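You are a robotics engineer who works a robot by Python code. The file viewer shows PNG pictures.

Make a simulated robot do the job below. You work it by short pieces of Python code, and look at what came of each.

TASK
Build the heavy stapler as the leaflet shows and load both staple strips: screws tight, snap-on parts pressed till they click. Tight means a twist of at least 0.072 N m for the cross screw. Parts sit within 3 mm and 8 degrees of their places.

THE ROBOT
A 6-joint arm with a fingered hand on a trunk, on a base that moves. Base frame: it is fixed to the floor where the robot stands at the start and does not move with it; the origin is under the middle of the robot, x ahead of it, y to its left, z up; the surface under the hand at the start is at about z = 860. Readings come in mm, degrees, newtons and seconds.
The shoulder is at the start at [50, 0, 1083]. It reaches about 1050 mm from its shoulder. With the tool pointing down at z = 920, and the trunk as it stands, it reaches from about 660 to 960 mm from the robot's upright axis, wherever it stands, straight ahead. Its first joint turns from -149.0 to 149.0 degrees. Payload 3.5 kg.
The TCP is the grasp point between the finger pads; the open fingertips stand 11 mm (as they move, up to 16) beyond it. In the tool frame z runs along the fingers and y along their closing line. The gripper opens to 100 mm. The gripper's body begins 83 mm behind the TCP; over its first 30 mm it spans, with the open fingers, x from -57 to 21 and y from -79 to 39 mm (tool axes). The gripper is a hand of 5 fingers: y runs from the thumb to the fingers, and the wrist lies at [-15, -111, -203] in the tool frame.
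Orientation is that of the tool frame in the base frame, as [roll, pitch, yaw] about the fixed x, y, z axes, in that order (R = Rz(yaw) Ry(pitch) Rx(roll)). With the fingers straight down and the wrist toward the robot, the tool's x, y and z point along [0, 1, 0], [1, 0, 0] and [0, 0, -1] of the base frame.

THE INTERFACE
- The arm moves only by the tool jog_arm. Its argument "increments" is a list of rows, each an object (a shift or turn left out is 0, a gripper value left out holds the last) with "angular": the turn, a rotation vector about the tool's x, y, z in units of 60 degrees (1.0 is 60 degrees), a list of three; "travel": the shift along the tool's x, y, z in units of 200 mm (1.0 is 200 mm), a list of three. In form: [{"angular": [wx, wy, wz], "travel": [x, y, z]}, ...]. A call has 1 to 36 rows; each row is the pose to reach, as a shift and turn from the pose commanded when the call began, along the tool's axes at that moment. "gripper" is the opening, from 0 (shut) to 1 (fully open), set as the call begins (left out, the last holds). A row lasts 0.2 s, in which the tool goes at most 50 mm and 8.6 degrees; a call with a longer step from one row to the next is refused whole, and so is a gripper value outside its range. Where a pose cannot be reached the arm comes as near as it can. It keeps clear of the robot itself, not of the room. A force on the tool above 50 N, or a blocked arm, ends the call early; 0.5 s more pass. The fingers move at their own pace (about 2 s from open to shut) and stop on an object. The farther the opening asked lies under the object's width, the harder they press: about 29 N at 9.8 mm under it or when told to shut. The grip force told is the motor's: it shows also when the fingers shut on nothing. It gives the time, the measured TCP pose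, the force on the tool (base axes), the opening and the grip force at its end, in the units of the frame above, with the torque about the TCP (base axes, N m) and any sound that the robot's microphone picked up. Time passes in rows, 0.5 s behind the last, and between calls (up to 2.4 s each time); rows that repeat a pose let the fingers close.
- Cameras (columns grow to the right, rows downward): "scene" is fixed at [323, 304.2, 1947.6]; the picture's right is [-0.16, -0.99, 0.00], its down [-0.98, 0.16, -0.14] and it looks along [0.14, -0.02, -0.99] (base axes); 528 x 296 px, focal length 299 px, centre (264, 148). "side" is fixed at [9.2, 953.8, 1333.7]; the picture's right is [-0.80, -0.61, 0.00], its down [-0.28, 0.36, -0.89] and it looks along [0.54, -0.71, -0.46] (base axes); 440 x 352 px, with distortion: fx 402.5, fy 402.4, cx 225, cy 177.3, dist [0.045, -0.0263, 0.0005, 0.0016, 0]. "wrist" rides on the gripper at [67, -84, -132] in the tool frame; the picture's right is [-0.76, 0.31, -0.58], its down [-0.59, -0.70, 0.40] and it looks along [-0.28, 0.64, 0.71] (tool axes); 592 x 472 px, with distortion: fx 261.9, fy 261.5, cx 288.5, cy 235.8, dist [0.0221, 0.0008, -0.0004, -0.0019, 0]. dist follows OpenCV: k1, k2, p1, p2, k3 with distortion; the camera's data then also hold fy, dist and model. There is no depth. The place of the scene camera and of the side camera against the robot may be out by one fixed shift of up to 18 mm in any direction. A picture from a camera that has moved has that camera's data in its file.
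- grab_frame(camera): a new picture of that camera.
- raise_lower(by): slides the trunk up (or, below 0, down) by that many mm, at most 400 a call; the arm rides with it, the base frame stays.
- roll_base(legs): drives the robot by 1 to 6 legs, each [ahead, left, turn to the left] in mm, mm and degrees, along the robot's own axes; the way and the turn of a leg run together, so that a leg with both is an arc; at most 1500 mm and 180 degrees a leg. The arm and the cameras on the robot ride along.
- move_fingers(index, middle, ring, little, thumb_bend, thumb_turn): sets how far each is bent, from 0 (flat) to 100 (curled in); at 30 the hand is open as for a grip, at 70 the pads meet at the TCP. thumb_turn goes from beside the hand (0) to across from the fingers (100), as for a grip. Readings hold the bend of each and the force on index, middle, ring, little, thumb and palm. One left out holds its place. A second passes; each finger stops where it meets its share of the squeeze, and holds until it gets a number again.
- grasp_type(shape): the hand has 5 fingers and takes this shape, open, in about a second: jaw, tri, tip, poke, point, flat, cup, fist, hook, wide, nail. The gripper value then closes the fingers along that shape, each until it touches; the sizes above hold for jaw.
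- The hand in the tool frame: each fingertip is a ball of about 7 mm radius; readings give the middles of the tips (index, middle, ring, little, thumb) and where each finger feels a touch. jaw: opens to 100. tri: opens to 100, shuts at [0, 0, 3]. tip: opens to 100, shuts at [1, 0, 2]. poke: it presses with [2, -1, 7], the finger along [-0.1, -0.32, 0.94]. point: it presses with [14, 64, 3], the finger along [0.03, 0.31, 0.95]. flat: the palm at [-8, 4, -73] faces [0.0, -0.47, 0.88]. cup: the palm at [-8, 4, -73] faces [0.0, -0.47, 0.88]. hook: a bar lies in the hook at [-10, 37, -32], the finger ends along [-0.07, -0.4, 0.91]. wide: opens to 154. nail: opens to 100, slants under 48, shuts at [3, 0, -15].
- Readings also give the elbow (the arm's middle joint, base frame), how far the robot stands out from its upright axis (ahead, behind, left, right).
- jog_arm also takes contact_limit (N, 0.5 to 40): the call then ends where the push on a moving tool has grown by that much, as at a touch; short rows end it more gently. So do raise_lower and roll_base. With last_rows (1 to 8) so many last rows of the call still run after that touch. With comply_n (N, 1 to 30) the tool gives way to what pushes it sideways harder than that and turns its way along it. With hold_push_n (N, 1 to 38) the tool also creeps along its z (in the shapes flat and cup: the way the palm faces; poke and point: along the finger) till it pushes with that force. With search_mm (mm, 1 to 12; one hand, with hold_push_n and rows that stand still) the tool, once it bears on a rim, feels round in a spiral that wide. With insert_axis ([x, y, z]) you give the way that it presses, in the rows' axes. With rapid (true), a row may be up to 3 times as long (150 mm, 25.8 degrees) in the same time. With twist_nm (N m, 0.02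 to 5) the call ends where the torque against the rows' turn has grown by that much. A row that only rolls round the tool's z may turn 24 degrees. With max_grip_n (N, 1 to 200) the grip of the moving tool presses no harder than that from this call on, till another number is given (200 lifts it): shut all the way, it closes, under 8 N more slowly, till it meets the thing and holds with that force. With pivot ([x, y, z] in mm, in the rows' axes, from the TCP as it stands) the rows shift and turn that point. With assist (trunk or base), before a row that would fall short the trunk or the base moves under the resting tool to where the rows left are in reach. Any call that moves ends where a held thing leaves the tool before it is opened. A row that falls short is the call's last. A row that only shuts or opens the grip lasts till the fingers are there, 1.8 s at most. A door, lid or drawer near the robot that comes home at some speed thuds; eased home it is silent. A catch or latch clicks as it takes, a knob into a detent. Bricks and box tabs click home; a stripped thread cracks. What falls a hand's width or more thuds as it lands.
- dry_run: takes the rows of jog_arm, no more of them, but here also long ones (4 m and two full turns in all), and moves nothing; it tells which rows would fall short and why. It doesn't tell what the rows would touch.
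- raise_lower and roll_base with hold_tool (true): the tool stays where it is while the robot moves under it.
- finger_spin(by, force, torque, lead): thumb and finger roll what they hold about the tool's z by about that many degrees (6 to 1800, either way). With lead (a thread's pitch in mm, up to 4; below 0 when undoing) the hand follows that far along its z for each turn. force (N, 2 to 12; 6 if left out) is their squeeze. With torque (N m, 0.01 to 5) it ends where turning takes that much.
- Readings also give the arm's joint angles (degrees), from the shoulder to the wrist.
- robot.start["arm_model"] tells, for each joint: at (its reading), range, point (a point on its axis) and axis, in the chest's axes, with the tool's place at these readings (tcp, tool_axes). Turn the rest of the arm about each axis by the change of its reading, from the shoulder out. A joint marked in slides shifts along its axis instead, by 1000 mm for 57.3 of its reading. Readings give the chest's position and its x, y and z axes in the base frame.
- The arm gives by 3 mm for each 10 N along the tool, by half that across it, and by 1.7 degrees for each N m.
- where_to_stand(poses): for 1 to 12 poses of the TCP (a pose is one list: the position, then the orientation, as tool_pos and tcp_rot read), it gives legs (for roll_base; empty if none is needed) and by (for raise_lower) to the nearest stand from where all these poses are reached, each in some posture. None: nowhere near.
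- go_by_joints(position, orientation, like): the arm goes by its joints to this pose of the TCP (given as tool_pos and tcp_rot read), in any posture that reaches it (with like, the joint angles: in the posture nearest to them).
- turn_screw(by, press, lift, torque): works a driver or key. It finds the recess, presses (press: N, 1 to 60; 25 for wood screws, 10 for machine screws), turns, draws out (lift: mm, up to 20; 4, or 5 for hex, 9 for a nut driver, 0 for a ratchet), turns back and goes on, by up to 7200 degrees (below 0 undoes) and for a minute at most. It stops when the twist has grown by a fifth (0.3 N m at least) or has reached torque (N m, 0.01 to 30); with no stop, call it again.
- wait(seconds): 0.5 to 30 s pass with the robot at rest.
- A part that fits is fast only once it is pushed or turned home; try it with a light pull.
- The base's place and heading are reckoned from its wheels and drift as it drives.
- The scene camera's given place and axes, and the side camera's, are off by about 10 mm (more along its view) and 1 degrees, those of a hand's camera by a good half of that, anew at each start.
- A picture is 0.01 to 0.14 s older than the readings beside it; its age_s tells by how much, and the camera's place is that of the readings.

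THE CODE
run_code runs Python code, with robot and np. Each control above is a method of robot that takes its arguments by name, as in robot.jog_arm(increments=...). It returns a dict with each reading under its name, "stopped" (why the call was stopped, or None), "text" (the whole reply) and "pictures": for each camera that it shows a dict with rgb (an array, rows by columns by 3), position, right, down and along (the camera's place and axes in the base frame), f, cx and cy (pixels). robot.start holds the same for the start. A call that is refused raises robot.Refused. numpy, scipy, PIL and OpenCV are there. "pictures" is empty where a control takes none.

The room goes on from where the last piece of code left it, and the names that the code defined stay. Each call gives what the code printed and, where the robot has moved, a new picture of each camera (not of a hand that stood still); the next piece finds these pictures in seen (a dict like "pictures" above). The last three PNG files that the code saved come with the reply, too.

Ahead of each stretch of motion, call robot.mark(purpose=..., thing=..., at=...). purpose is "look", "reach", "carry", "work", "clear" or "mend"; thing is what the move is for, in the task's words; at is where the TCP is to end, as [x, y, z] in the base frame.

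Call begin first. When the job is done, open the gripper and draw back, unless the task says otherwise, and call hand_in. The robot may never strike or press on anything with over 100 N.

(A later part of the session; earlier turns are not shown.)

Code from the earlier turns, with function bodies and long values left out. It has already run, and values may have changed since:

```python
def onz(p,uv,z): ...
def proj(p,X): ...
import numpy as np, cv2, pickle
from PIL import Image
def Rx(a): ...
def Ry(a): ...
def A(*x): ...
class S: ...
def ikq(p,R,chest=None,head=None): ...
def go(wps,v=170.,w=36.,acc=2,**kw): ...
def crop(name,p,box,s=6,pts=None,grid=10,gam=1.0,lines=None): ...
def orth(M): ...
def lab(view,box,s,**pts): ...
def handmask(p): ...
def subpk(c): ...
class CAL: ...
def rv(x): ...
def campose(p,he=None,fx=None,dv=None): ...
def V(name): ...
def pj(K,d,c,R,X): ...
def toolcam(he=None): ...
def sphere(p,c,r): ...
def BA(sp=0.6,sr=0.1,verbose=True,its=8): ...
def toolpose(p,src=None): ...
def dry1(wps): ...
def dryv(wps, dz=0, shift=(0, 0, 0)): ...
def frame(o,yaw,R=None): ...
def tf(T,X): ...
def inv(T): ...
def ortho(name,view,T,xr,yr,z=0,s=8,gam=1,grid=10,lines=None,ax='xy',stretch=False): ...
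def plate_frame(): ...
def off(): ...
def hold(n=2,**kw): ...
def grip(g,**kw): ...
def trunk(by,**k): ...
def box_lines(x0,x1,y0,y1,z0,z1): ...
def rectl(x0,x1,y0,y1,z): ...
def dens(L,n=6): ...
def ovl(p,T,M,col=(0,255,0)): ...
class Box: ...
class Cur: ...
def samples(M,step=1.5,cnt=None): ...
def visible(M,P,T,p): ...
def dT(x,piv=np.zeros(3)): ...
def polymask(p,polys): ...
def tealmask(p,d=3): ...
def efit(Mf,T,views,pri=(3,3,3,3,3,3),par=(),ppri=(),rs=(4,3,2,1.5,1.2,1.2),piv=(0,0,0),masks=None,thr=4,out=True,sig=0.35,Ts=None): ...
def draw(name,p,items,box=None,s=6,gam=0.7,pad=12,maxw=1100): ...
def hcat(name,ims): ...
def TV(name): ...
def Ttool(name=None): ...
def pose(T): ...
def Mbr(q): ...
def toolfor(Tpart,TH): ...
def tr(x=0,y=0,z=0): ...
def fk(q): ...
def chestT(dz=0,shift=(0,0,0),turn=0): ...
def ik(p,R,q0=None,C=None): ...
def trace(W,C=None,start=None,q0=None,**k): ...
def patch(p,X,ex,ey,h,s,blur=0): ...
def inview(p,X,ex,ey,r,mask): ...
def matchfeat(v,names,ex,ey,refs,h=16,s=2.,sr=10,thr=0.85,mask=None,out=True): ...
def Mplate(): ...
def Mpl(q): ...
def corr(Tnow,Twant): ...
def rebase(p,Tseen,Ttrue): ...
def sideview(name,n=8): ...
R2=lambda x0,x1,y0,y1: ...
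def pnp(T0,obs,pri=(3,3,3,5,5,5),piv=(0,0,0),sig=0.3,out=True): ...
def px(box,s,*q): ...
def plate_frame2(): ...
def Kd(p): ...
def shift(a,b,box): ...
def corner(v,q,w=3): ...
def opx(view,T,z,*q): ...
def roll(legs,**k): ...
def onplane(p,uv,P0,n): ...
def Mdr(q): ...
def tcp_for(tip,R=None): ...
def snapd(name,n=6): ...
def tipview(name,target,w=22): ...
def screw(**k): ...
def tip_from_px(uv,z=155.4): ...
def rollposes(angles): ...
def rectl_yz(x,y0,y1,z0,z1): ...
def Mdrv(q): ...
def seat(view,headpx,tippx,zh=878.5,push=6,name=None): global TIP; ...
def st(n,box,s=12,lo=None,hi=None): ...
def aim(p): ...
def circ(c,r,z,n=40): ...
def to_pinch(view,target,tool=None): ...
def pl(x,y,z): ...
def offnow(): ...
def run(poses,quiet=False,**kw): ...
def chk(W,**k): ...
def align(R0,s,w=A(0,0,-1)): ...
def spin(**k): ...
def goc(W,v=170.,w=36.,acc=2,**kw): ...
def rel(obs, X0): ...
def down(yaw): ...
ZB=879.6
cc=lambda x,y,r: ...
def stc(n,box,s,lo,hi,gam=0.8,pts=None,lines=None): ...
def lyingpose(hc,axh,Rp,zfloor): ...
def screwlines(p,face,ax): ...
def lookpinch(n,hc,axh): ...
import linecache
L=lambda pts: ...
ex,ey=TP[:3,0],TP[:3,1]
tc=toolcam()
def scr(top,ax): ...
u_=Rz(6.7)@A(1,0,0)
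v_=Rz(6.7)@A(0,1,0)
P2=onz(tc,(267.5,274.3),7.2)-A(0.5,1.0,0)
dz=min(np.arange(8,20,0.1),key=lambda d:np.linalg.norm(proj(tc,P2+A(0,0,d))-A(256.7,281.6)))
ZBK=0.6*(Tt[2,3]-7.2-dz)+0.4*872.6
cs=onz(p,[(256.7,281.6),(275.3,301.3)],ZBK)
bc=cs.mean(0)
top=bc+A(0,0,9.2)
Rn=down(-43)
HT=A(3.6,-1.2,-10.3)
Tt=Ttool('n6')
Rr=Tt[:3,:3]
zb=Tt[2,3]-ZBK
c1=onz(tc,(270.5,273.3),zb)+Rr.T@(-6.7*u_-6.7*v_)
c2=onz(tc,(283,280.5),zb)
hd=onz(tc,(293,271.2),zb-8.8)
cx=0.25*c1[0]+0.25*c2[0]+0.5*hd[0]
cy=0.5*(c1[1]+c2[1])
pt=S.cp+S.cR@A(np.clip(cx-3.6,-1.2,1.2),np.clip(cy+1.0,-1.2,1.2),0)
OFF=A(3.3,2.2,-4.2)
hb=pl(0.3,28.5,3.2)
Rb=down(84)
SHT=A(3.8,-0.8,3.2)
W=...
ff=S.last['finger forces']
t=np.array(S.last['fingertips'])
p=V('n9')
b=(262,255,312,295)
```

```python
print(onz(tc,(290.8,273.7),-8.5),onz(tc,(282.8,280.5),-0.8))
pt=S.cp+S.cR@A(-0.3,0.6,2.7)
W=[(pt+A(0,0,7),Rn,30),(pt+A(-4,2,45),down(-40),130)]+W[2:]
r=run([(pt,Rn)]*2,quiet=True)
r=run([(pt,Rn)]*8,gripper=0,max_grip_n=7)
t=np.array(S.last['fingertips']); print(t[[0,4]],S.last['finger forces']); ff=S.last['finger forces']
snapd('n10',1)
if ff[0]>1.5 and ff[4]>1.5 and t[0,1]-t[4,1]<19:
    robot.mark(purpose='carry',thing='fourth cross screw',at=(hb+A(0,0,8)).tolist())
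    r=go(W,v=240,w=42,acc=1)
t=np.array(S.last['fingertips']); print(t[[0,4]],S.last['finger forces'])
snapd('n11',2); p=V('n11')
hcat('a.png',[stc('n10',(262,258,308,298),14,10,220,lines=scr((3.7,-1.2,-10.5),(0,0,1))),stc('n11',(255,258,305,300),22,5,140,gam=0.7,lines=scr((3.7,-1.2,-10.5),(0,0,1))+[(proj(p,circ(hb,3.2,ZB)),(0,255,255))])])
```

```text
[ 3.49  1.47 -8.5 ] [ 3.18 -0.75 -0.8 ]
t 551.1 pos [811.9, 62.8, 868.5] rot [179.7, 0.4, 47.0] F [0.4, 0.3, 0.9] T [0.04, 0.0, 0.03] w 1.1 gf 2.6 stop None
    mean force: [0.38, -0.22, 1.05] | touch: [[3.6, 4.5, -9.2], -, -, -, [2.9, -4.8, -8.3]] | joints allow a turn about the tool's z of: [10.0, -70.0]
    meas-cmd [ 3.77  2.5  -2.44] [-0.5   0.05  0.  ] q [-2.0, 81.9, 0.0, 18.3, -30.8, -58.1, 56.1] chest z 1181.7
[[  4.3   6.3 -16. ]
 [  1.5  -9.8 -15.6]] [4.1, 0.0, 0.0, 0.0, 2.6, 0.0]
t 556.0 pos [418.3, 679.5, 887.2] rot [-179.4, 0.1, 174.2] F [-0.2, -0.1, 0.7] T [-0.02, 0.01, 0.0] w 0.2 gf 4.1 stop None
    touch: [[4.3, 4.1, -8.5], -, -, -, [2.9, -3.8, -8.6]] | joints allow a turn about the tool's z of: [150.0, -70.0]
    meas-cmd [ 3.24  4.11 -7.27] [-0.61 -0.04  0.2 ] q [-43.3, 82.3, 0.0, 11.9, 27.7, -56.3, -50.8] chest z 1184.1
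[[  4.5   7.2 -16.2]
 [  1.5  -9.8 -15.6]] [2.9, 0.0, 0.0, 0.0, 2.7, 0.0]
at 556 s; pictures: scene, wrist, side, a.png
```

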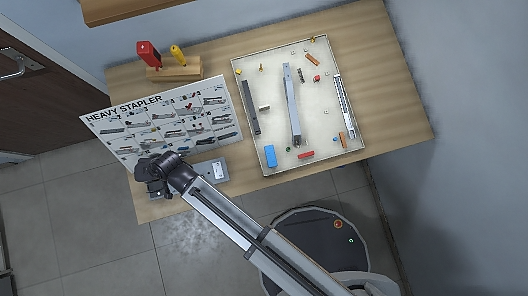

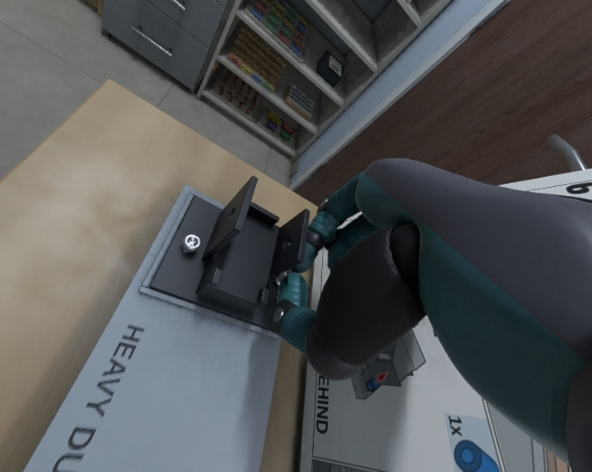

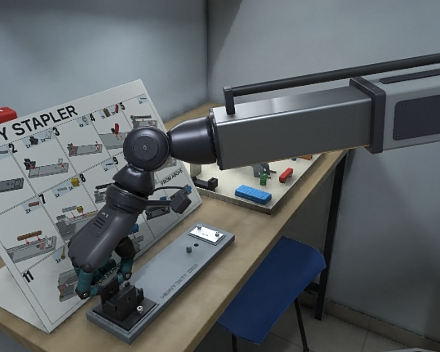

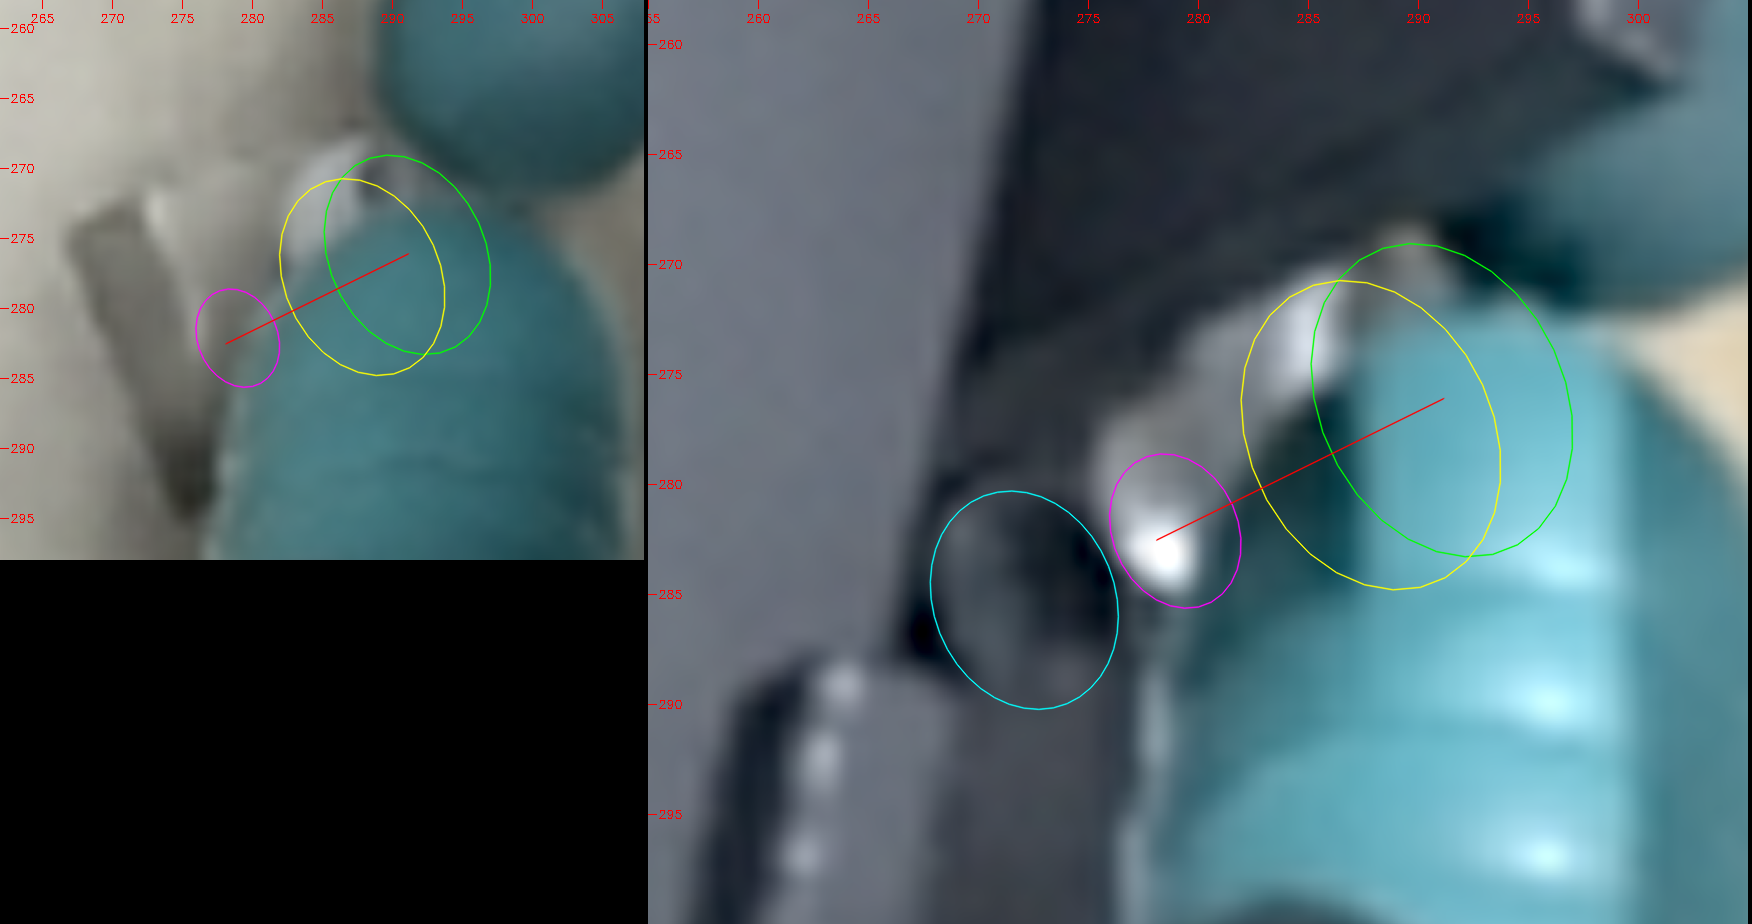

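```python
tipt=onz(tc,(278.5,280.7),3.6); ho=onz(tc,(272.3,284.4),8.2); d=ho-tipt; print(tipt,ho,d)
Rb=S.cR; pt=S.cp+Rb@A(d[0],d[1],0)
r=run([(pt,Rb)]+[(pt+A(0,0,-k),Rb) for k in np.r_[1,2.5,np.arange(4,12.1,1.3)]],contact_limit=1.3)
t=np.array(S.last['fingertips']); print(t[[0,4]],S.last['finger forces'],'went',S.cp[2]-pt[2])
snapd('n12',3); p=V('n12')
hcat('a.png',[stc('n12',(260,255,305,300),22,5,140,gam=0.7,lines=[(proj(p,circ(hb,3.2,ZB)),(0,255,255))])])
```

```text
[3.87 0.14 3.6 ] [ 4.85 -1.86  8.2 ] [ 0.99 -2.    4.6 ]
t 557.3 pos [418.2, 676.6, 884.8] rot [-179.4, 0.1, 174.1] F [0.4, -0.2, 1.7] T [0.0, -0.03, 0.01] w 0.3 gf 3.1 stop stopped in row 4: the force on the tool changed by as much as was asked; the commanded pose now lies on the row's line, as far along as the tool got
    touch: [[4.6, 4.7, -8.8], -, -, -, [2.7, -3.5, -9.2]] | joints allow a turn about the tool's z of: [150.0, -70.0] | stopped in row 4: the force on the tool changed by as much as was asked; the commanded pose now lies on the row's line, as far along as the tool got
    meas-cmd [ 3.3  2.2 -4.2] [-0.61 -0.04  0.1 ] q [-43.2, 82.2, 0.0, 11.8, 27.8, -56.2, -51.0] chest z 1184.1
[[  4.5   7.2 -16.2]
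 [  1.5  -9.8 -15.6]] [3.7, 0.1, 0.0, 0.0, 3.3, 0.0] went -5.46917730639143
at 557 s; pictures: scene, wrist, side, a.png
```

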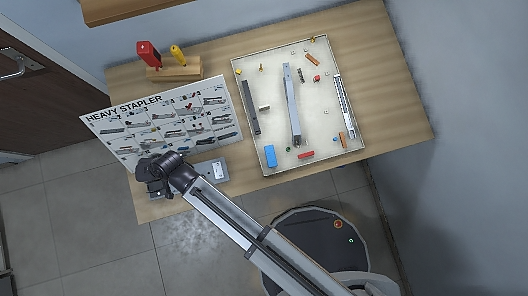

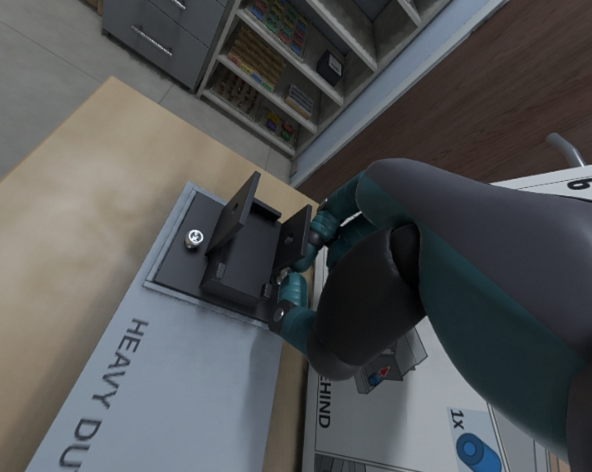

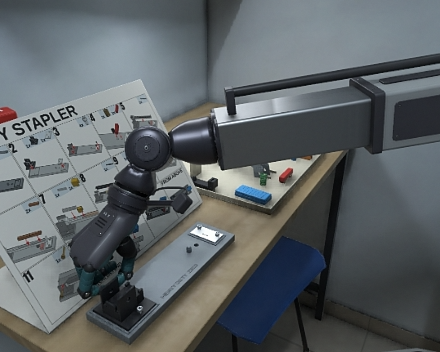

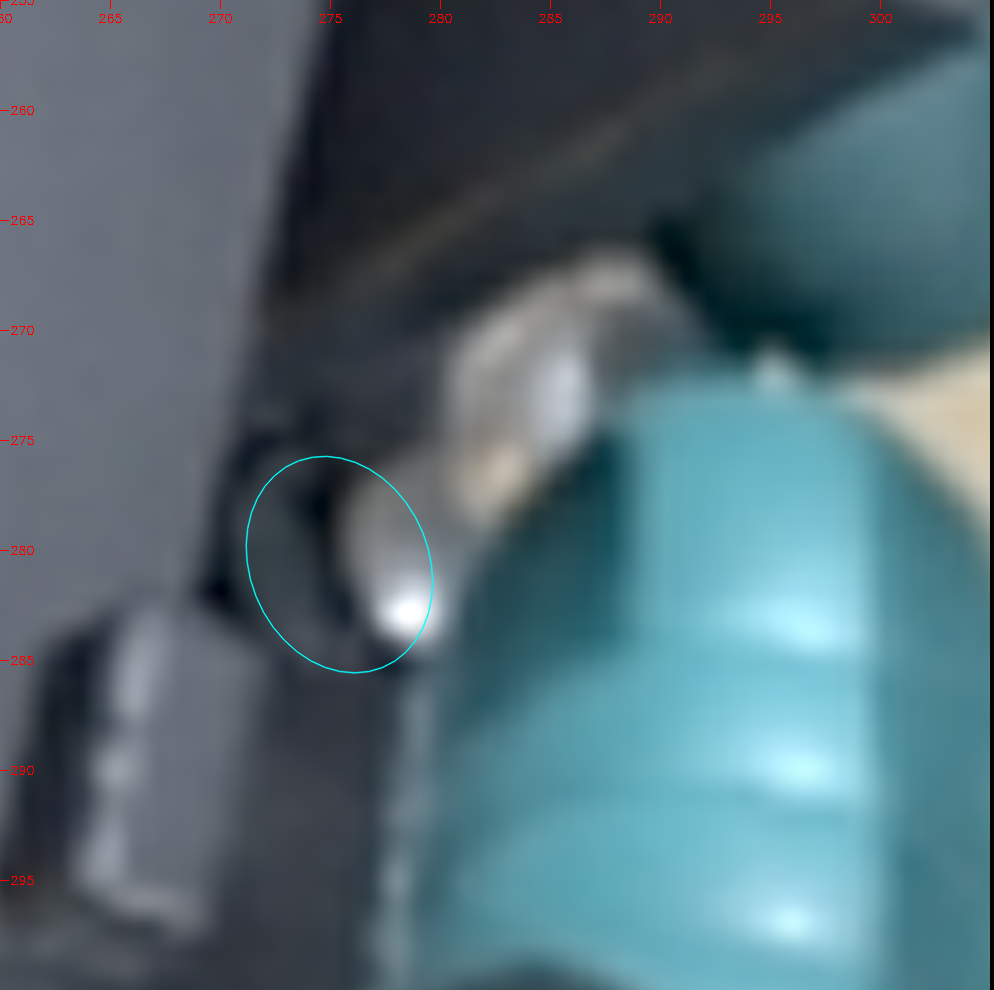

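```python
tipt=A(4.0,0.2,3.6); R1=S.cR; R2_=R1@Ry(5)
tw=S.cp+R1@(tipt+A(1.8,-0.3,0)); pt=tw-R2_@tipt
r=run([(pt+A(0,0,0.8),R2_)]*2+[(pt+A(0,0,-k),R2_) for k in np.arange(0.4,7.8,1.2)],contact_limit=1.5)
t=np.array(S.last['fingertips']); print(t[[0,4]],S.last['finger forces'],'went',S.cp[2]-pt[2])
snapd('n13',3); p=V('n13')
hcat('a.png',[stc('n13',(260,255,305,300),22,5,140,gam=0.7,lines=[(proj(p,circ(hb,3.2,ZB)),(0,255,255))])])
```

```text
t 559.7 pos [418.0, 676.4, 878.5] rot [-179.6, -4.9, 174.0] F [0.3, -0.3, 1.3] T [0.0, 0.0, 0.02] w 0.0 gf 4.6 stop stopped in row 9: the force on the tool changed by as much as was asked; the commanded pose now lies on the row's line, as far along as the tool got
    touch: [[4.3, 4.3, -9.1], -, -, -, [3.4, -3.2, -7.9]] | joints allow a turn about the tool's z of: [150.0, -60.0] | stopped in row 9: the force on the tool changed by as much as was asked; the commanded pose now lies on the row's line, as far along as the tool got
    meas-cmd [ 3.3  2.2 -4.2] [-0.41 -0.06  0.03] q [-42.1, 81.6, 0.0, 12.4, 31.5, -59.2, -51.2] chest z 1184.1
[[  4.5   7.2 -16.2]
 [  3.2 -10.4 -15.1]] [3.6, 0.0, 0.0, 0.0, 3.5, 0.0] went -5.937677942139544
at 560 s; pictures: scene, wrist, side, a.png
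```

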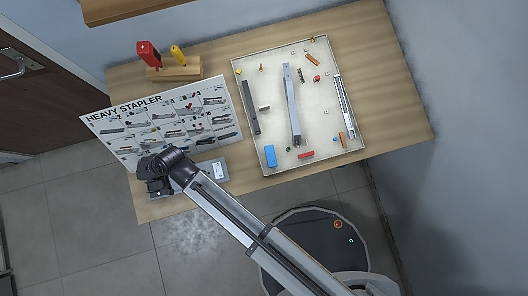

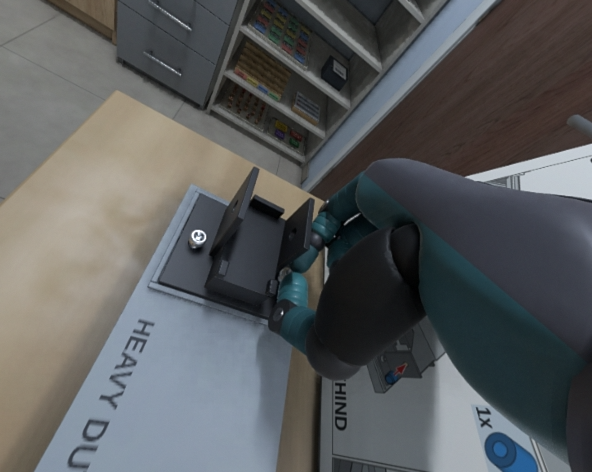

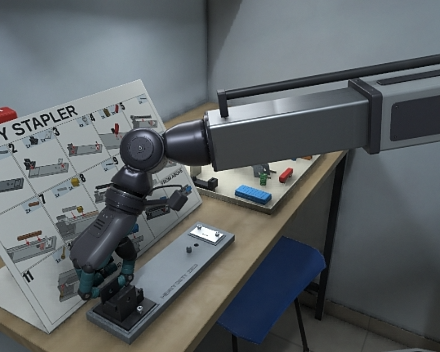

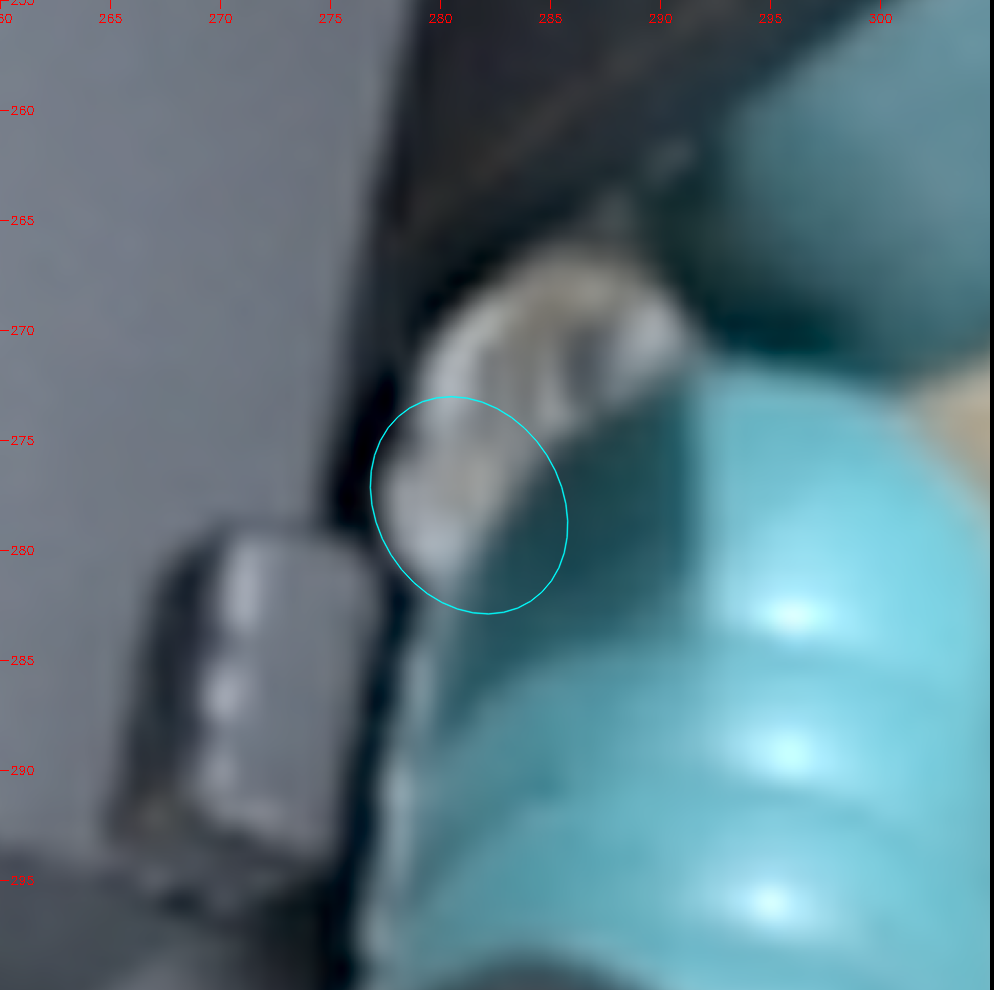

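```python
robot.mark(purpose='clear',thing='cross screw in the far bracket hole',at=pl(10,30,70).tolist())
r=run([(S.cp,S.cR)]*3,gripper=0.17,max_grip_n=200)
r=goc([(S.cp+A(0,0,14)+1.5*ey,None,40),(S.cp+A(0,0,50)+3*ey,None,90)],acc=1)
snapd('n14',8); p=V('n14'); u=proj(p,hb+A(0,0,5))
hcat('a.png',[stc('n14',(int(u[0])-25,int(u[1])-22,int(u[0])+25,int(u[1])+22),20,5,180,gam=0.7,lines=[(proj(p,circ(hb,3.2,ZB)),(0,255,255)),proj(p,circ(hb,4.35,ZB+8.3))])])
```

```text
t 561.6 pos [415.9, 677.9, 880.3] rot [-179.6, -4.9, 174.0] F [0.5, 0.3, 0.0] T [-0.01, 0.0, 0.01] w 17.0 gf 0.1 stop None
    mean force: [-0.07, -0.09, 0.32] | joints allow a turn about the tool's z of: [150.0, -60.0]
    meas-cmd [ 1.2  3.7 -2.4] [-0.41 -0.06  0.03] q [-42.2, 81.6, 0.0, 12.4, 31.5, -59.2, -51.0] chest z 1184.1
t 563.1 pos [419.5, 677.6, 929.7] rot [-179.5, -4.9, 174.0] F [0.5, 0.2, -0.3] T [0.0, -0.02, 0.03] w 17.0 gf 0.1 stop None
    joints allow a turn about the tool's z of: [150.0, -60.0]
    meas-cmd [ 1.81  3.12 -3.  ] [-0.51 -0.05  0.04] q [-42.1, 85.7, 0.0, 12.2, 30.4, -62.8, -48.8] chest z 1184.1
at 563 s; pictures: scene, wrist, side, a.png
```

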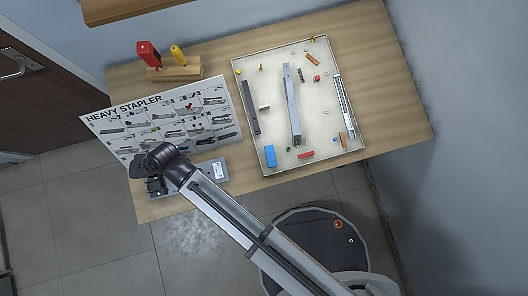

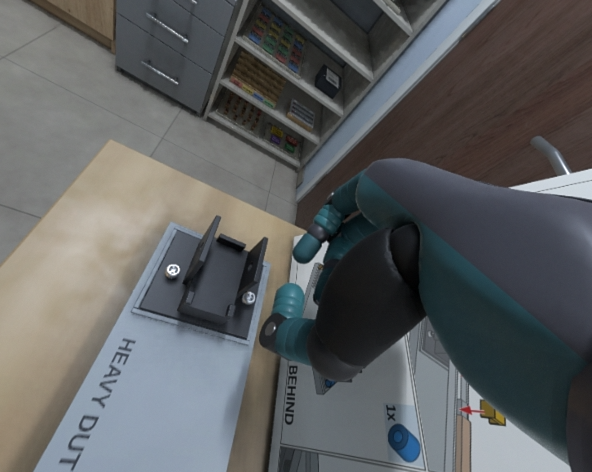

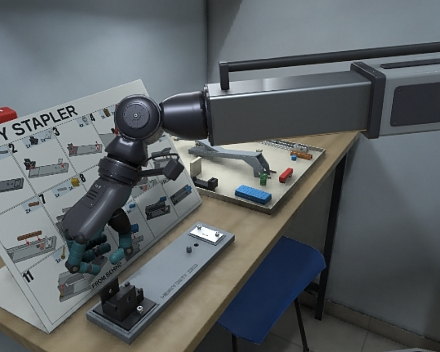

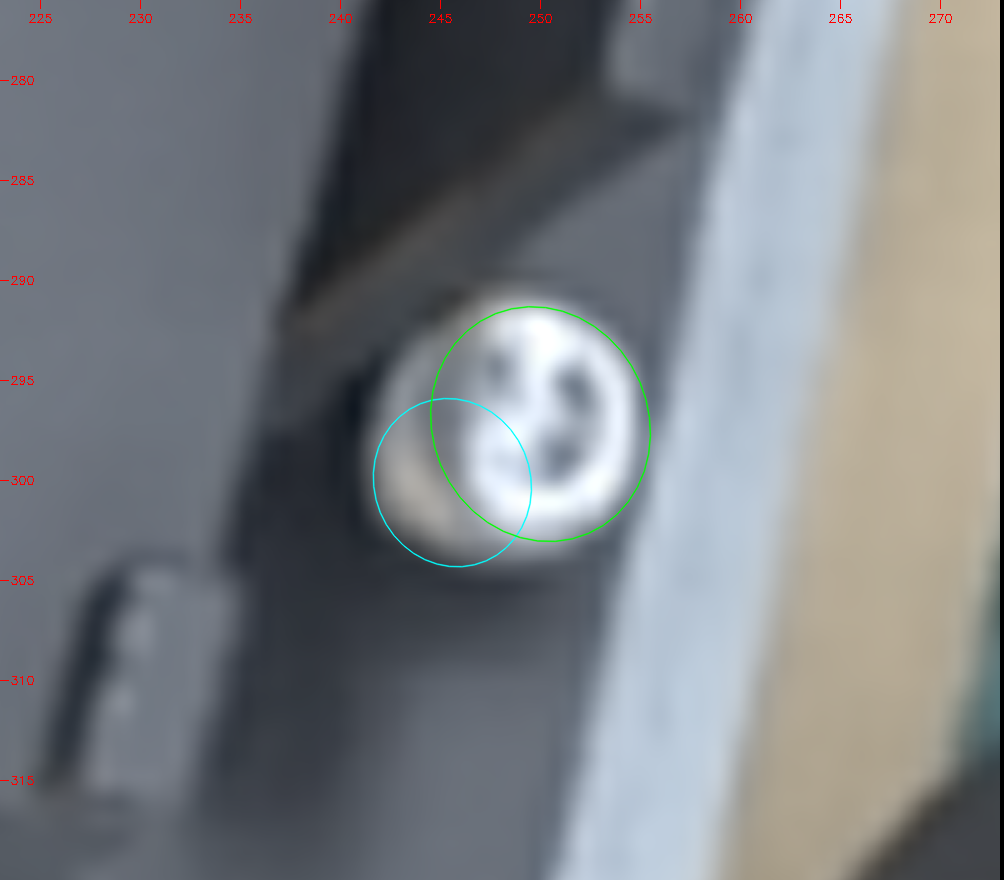

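```python
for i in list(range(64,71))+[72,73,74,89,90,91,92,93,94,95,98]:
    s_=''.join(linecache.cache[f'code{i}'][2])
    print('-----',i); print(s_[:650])
print([(n,np.round(S.views[n]['tp'],1)) for n in S.views if n.startswith('d') and 'tp' in S.views[n]])
Image.fromarray(np.hstack([S.views[n]['rgb'] for n in('d1','d5','e9') if n in S.views])).save('a.png')
```

```text
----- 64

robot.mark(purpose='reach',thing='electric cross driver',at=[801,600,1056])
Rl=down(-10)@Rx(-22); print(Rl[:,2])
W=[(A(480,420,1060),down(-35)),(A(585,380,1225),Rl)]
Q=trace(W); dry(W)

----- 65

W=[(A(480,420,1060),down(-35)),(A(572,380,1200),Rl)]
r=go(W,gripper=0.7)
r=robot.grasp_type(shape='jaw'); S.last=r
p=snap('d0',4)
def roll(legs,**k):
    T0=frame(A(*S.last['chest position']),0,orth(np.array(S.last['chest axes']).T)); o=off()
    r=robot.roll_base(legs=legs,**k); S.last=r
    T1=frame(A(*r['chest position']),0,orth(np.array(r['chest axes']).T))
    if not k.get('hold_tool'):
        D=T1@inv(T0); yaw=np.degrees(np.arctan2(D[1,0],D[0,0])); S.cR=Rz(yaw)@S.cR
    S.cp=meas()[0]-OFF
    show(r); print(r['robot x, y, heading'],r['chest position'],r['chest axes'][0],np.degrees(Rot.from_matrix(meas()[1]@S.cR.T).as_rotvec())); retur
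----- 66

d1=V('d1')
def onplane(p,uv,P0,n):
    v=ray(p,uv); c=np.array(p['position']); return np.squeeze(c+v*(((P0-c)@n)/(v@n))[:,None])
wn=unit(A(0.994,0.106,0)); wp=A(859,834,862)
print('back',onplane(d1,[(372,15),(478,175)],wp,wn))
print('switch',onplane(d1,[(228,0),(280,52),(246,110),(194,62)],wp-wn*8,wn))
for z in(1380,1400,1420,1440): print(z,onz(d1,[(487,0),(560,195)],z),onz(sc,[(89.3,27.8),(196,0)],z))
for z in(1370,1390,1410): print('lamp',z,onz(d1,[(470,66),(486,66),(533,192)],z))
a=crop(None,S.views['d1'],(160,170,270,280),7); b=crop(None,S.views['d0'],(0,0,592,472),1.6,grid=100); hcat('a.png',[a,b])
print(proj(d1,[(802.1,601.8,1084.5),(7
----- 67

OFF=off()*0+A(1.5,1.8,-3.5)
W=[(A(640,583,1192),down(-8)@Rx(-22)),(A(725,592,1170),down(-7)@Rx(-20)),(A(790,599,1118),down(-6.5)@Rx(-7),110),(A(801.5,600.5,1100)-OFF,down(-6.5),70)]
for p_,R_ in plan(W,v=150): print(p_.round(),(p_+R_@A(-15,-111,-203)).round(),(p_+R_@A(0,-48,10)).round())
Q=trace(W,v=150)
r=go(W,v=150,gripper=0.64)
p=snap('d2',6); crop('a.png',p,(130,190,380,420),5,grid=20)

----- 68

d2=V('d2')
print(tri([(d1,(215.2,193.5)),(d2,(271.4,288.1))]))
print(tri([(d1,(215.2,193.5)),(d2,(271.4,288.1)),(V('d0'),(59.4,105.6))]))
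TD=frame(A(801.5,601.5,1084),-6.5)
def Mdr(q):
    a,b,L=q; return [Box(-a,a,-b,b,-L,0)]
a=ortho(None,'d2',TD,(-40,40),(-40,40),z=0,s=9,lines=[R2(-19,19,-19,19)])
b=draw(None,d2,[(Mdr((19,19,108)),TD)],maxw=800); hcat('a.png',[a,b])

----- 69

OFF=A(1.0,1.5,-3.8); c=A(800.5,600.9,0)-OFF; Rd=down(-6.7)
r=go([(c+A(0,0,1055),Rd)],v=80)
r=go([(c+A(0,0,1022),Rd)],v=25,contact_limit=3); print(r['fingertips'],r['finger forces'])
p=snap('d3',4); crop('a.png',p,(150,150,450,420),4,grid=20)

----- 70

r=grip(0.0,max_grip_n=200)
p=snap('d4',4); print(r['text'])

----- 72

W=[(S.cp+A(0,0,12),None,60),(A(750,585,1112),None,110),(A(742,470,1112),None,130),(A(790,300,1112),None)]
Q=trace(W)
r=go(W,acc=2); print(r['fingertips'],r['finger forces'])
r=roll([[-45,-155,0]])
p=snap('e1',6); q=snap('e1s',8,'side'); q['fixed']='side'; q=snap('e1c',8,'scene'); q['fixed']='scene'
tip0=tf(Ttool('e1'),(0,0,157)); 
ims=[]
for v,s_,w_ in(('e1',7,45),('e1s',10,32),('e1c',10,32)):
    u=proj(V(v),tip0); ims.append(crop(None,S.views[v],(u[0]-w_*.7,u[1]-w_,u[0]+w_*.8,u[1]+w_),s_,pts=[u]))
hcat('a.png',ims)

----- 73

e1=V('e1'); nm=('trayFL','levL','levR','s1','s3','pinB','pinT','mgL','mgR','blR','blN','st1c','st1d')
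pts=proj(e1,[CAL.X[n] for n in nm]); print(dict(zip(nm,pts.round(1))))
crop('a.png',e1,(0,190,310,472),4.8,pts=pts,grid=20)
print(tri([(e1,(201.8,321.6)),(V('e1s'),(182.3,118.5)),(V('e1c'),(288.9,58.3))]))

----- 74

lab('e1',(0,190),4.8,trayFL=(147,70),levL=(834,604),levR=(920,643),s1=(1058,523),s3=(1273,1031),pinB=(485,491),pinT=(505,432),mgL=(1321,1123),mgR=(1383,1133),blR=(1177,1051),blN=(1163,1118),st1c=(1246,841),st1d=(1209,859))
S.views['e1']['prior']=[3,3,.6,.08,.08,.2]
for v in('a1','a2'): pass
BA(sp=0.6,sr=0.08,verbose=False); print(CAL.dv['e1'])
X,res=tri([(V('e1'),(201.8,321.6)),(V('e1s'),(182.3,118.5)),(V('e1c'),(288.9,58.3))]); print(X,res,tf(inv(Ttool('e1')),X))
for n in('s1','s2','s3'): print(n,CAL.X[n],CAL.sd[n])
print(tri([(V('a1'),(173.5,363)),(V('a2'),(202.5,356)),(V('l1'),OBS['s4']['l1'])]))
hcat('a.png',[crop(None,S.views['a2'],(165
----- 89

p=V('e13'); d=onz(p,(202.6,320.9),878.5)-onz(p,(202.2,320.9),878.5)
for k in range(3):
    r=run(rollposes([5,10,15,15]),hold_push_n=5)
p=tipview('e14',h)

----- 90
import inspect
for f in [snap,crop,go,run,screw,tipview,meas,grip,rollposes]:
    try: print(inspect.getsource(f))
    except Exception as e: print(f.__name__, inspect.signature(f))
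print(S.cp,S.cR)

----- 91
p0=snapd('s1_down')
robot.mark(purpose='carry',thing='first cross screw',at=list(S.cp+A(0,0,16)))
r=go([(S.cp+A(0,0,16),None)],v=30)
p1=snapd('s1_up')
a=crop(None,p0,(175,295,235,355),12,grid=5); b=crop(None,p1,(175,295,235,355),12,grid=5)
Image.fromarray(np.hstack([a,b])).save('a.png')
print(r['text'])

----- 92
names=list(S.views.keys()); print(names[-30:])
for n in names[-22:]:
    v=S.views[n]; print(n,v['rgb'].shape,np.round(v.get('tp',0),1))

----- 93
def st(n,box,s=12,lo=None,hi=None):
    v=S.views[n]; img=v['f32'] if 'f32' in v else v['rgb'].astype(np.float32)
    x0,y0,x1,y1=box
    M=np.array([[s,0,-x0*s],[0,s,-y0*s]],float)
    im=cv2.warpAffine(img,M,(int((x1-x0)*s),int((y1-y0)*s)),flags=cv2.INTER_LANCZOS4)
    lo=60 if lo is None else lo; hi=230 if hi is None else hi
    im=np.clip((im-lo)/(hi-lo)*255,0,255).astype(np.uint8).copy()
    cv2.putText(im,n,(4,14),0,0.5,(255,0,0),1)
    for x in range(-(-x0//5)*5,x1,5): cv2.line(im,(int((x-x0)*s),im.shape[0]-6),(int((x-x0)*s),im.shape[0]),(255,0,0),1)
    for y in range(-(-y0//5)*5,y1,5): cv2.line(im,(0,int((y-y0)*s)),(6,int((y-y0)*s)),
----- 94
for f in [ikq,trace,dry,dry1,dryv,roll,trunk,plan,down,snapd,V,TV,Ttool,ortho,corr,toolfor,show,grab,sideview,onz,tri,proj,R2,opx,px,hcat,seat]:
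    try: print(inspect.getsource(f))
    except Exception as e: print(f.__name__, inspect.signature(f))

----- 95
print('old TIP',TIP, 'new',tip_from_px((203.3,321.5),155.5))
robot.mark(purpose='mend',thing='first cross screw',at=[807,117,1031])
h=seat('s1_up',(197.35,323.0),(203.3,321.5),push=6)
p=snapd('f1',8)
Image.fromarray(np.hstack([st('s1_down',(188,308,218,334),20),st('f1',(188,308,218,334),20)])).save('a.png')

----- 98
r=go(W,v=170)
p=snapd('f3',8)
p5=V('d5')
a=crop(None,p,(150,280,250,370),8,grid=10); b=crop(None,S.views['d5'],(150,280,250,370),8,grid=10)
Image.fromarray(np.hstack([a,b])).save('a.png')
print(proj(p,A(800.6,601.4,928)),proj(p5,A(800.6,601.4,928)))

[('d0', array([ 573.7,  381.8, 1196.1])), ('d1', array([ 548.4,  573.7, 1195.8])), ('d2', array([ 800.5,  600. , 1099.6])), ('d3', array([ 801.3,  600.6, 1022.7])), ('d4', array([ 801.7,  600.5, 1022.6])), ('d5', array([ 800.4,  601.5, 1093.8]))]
at 563 s; pictures: a.png
```

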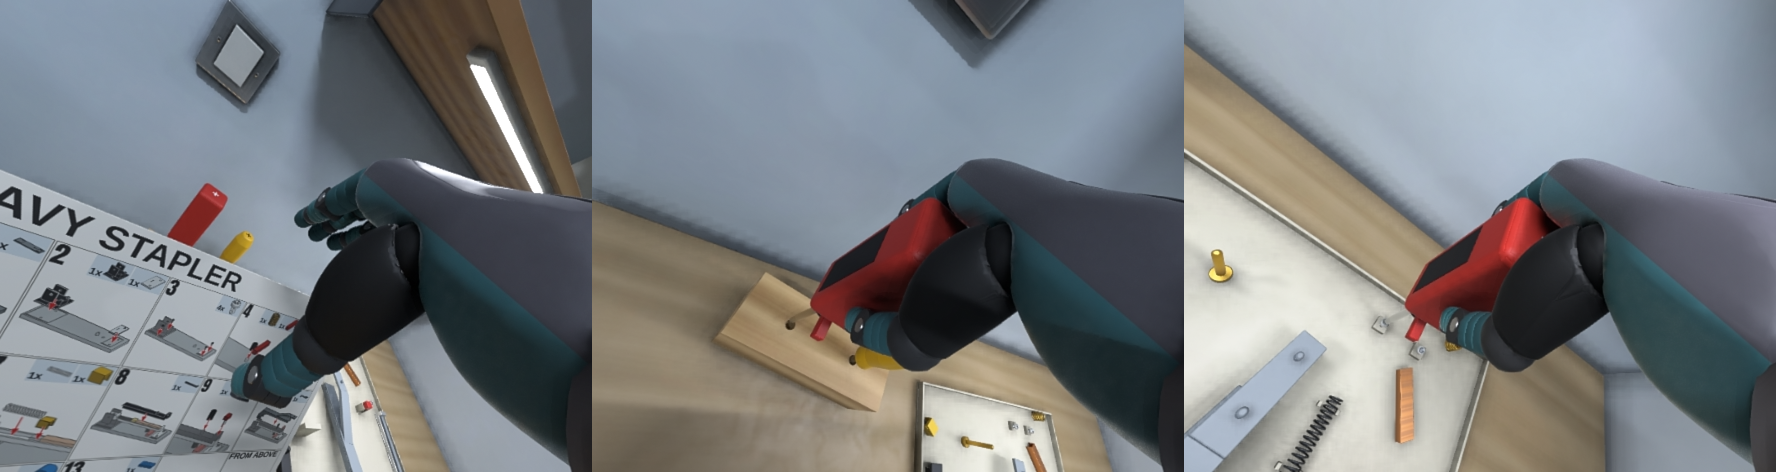

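```python
robot.mark(purpose='reach',thing='electric cross driver',at=[801,601,1023])
OFF=A(1.8,2.2,-3.6)
Rl=down(-8)@Rx(-22)
W=[(A(415,640,1010),down(60)),(A(450,480,1193),Rl)]
trace(W,w=40,q0=np.array(S.last['joint angles']))
r=goc(W,v=170,w=40)
r=robot.grasp_type(shape='jaw'); S.last=r
r=roll([[95,98,0]])
snapd('o1',6); print(S.cp)
```

```text
n 14 min [-48.5  86.4   0.    3.1 -48.6 -72.3 -46.6] max [-42.  106.8   0.   11.5  29.5 -54.3  57.1] end [-48.5 106.8   0.    3.4 -48.6 -72.3  57.1] bad []
t 567.0 pos [452.7, 485.8, 1192.1] rot [158.1, 0.6, 82.1] F [-0.6, 0.3, 1.4] T [-0.01, 0.0, -0.04] w 17.0 gf 0.1 stop None
    joints allow a turn about the tool's z of: [70.0, -120.0]
    meas-cmd [ 2.7  5.8 -0.9] [-0.58  0.18  0.1 ] q [-48.7, 106.5, 0.0, 3.9, -48.8, -72.5, 56.9] chest z 1184.1
t 569.5 pos [548.2, 583.4, 1191.5] rot [158.1, 0.6, 82.1] F [-0.3, 0.2, -0.9] T [0.0, 0.01, -0.03] w 98.6 gf 0.1 stop None
[-24.6, 196.7, -0.1] [-24.8, 199.0, 1182.4] [1.0, 0.0024, 0.0008] [-0.58  0.18  0.08]
[ 546.4  581.2 1195.1]
at 570 s; pictures: scene, wrist, side
```

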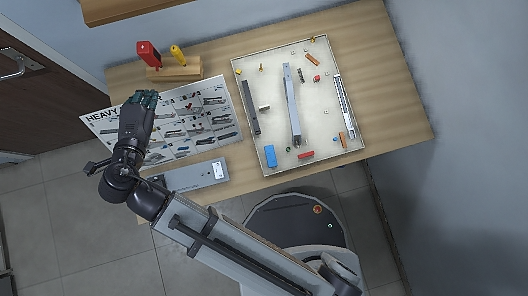

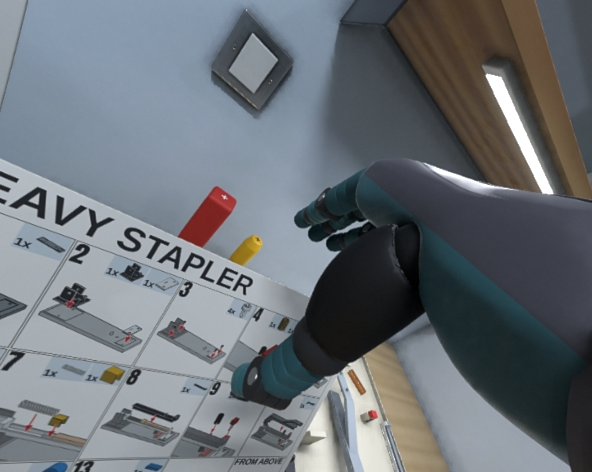

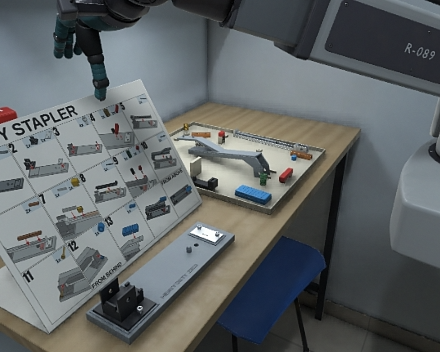

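```python
W=[(A(640,587,1192),down(-8)@Rx(-22)),(A(725,592,1170),down(-7)@Rx(-20)),(A(790,599,1118),down(-6.5)@Rx(-7),110),(A(801.0,600.8,1100)-OFF,down(-6.5),70)]
r=goc(W,v=150,gripper=0.64)
snapd('o2',6)
hcat('a.png',[stc('o2',(215,240,325,350),7,0,255,gam=1),stc('d2',(215,240,325,350),7,0,255,gam=1)])
```

```text
t 573.4 pos [800.1, 601.2, 1100.8] rot [-179.9, 0.7, 83.8] F [0.0, 0.4, -1.2] T [0.01, 0.03, 0.01] w 64.5 gf 0.1 stop None
    joints allow a turn about the tool's z of: [20.0, -70.0]
    meas-cmd [ 0.9  2.6 -2.8] [-0.68  0.18  0.3 ] q [-30.9, 98.8, 0.0, 17.5, -23.2, -69.8, 39.6] chest z 1182.4
at 573 s; pictures: scene, wrist, side, a.png
```

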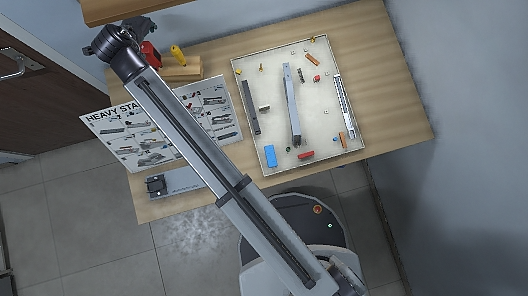

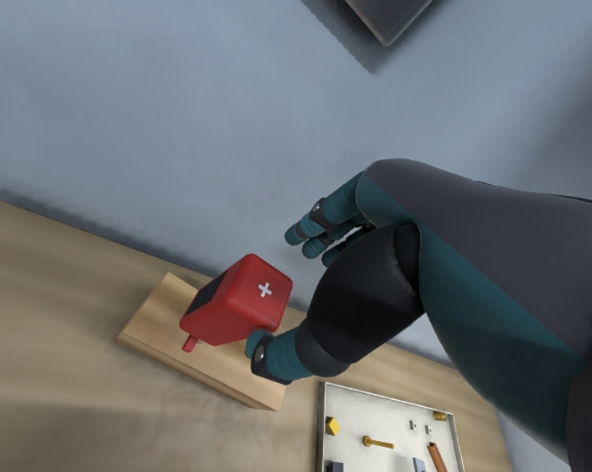

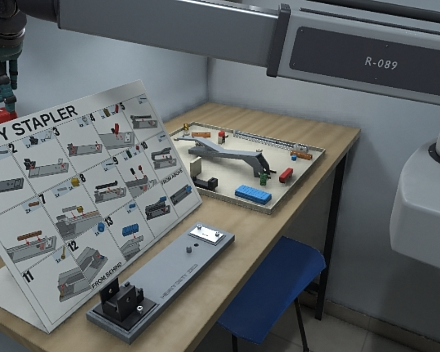

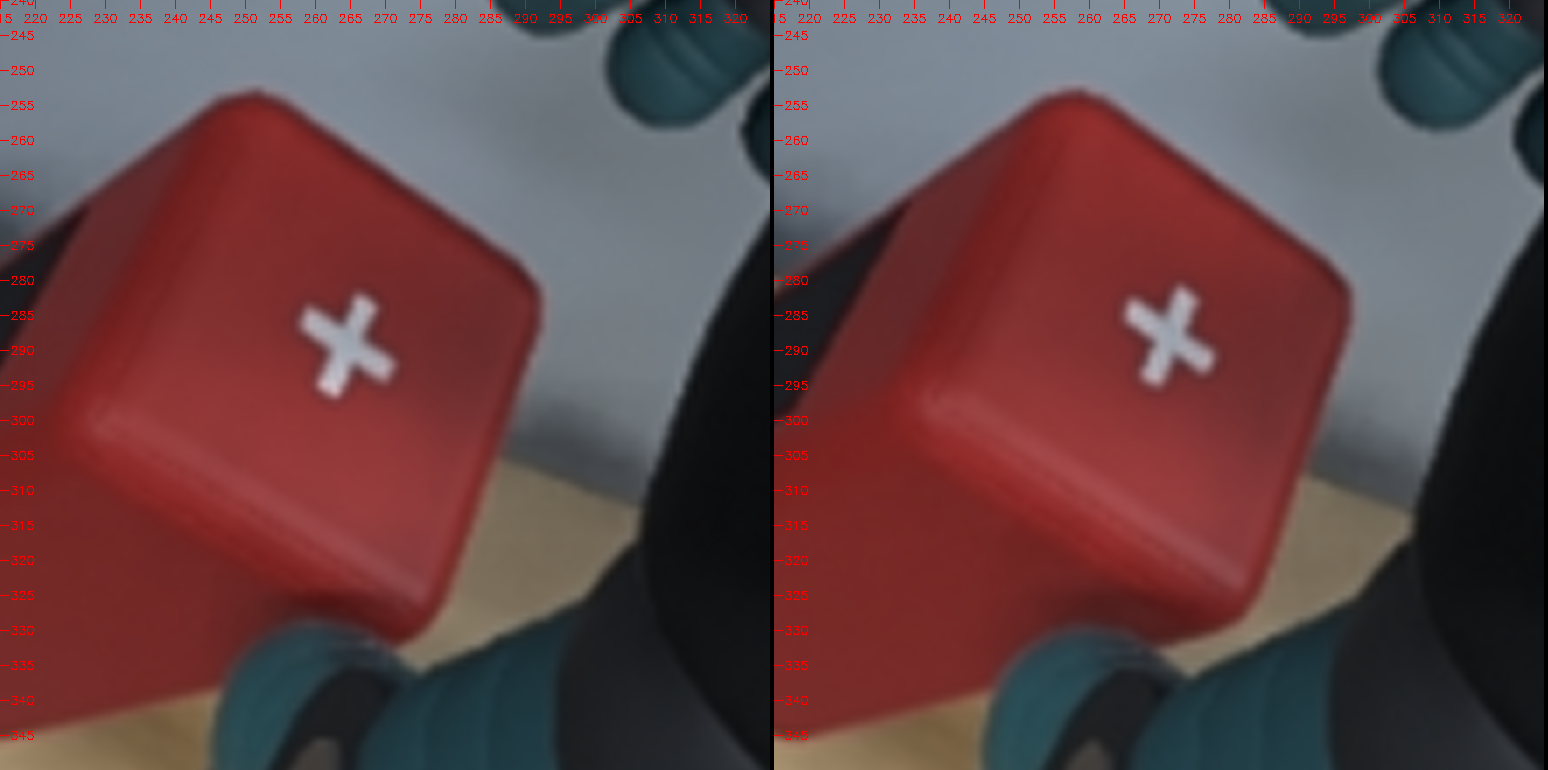

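```python
d=onz(tc,(264.7,289.5),16.5)-onz(tc,(271.4,288.1),15.5); print(d)
Rd=down(-6.7); c=S.cp+S.cR@A(d[0],d[1],0)*0.7; c[2]=0
r=go([(c+A(0,0,1055),Rd)],v=80)
r=go([(c+A(0,0,1022),Rd)],v=25,contact_limit=3); print(r['fingertips'],r['finger forces'])
snapd('o3',3)
```

```text
[ 3.6  -3.11  1.  ]
t 575.0 pos [797.1, 604.2, 1050.4] rot [-179.9, 0.7, 83.8] F [0.5, -0.1, 0.1] T [-0.01, 0.04, -0.01] w 64.5 gf 0.0 stop None
    joints allow a turn about the tool's z of: [20.0, -80.0]
    meas-cmd [-0.22  2.85 -4.6 ] [-0.68  0.18  0.5 ] q [-31.2, 95.2, 0.0, 17.1, -23.9, -66.7, 41.4] chest z 1182.4
t 577.1 pos [798.6, 604.0, 1018.2] rot [-179.9, 0.7, 83.9] F [-0.4, 0.3, 0.4] T [-0.01, 0.01, 0.02] w 64.5 gf 0.0 stop None
    joints allow a turn about the tool's z of: [20.0, -80.0]
    meas-cmd [ 1.28  2.65 -3.8 ] [-0.68  0.18  0.6 ] q [-31.2, 92.8, 0.0, 17.0, -24.4, -64.4, 42.5] chest z 1182.4
[[6.2, 39.1, 4.4], [-11.8, 39.2, 3.9], [-27.1, 40.3, 0.0], [-42.5, 40.3, -13.8], [-0.1, -39.3, 2.9]] [0.0, 0.1, 0.0, 0.0, 0.1, 0.0]
at 577 s; pictures: scene, wrist, side
```

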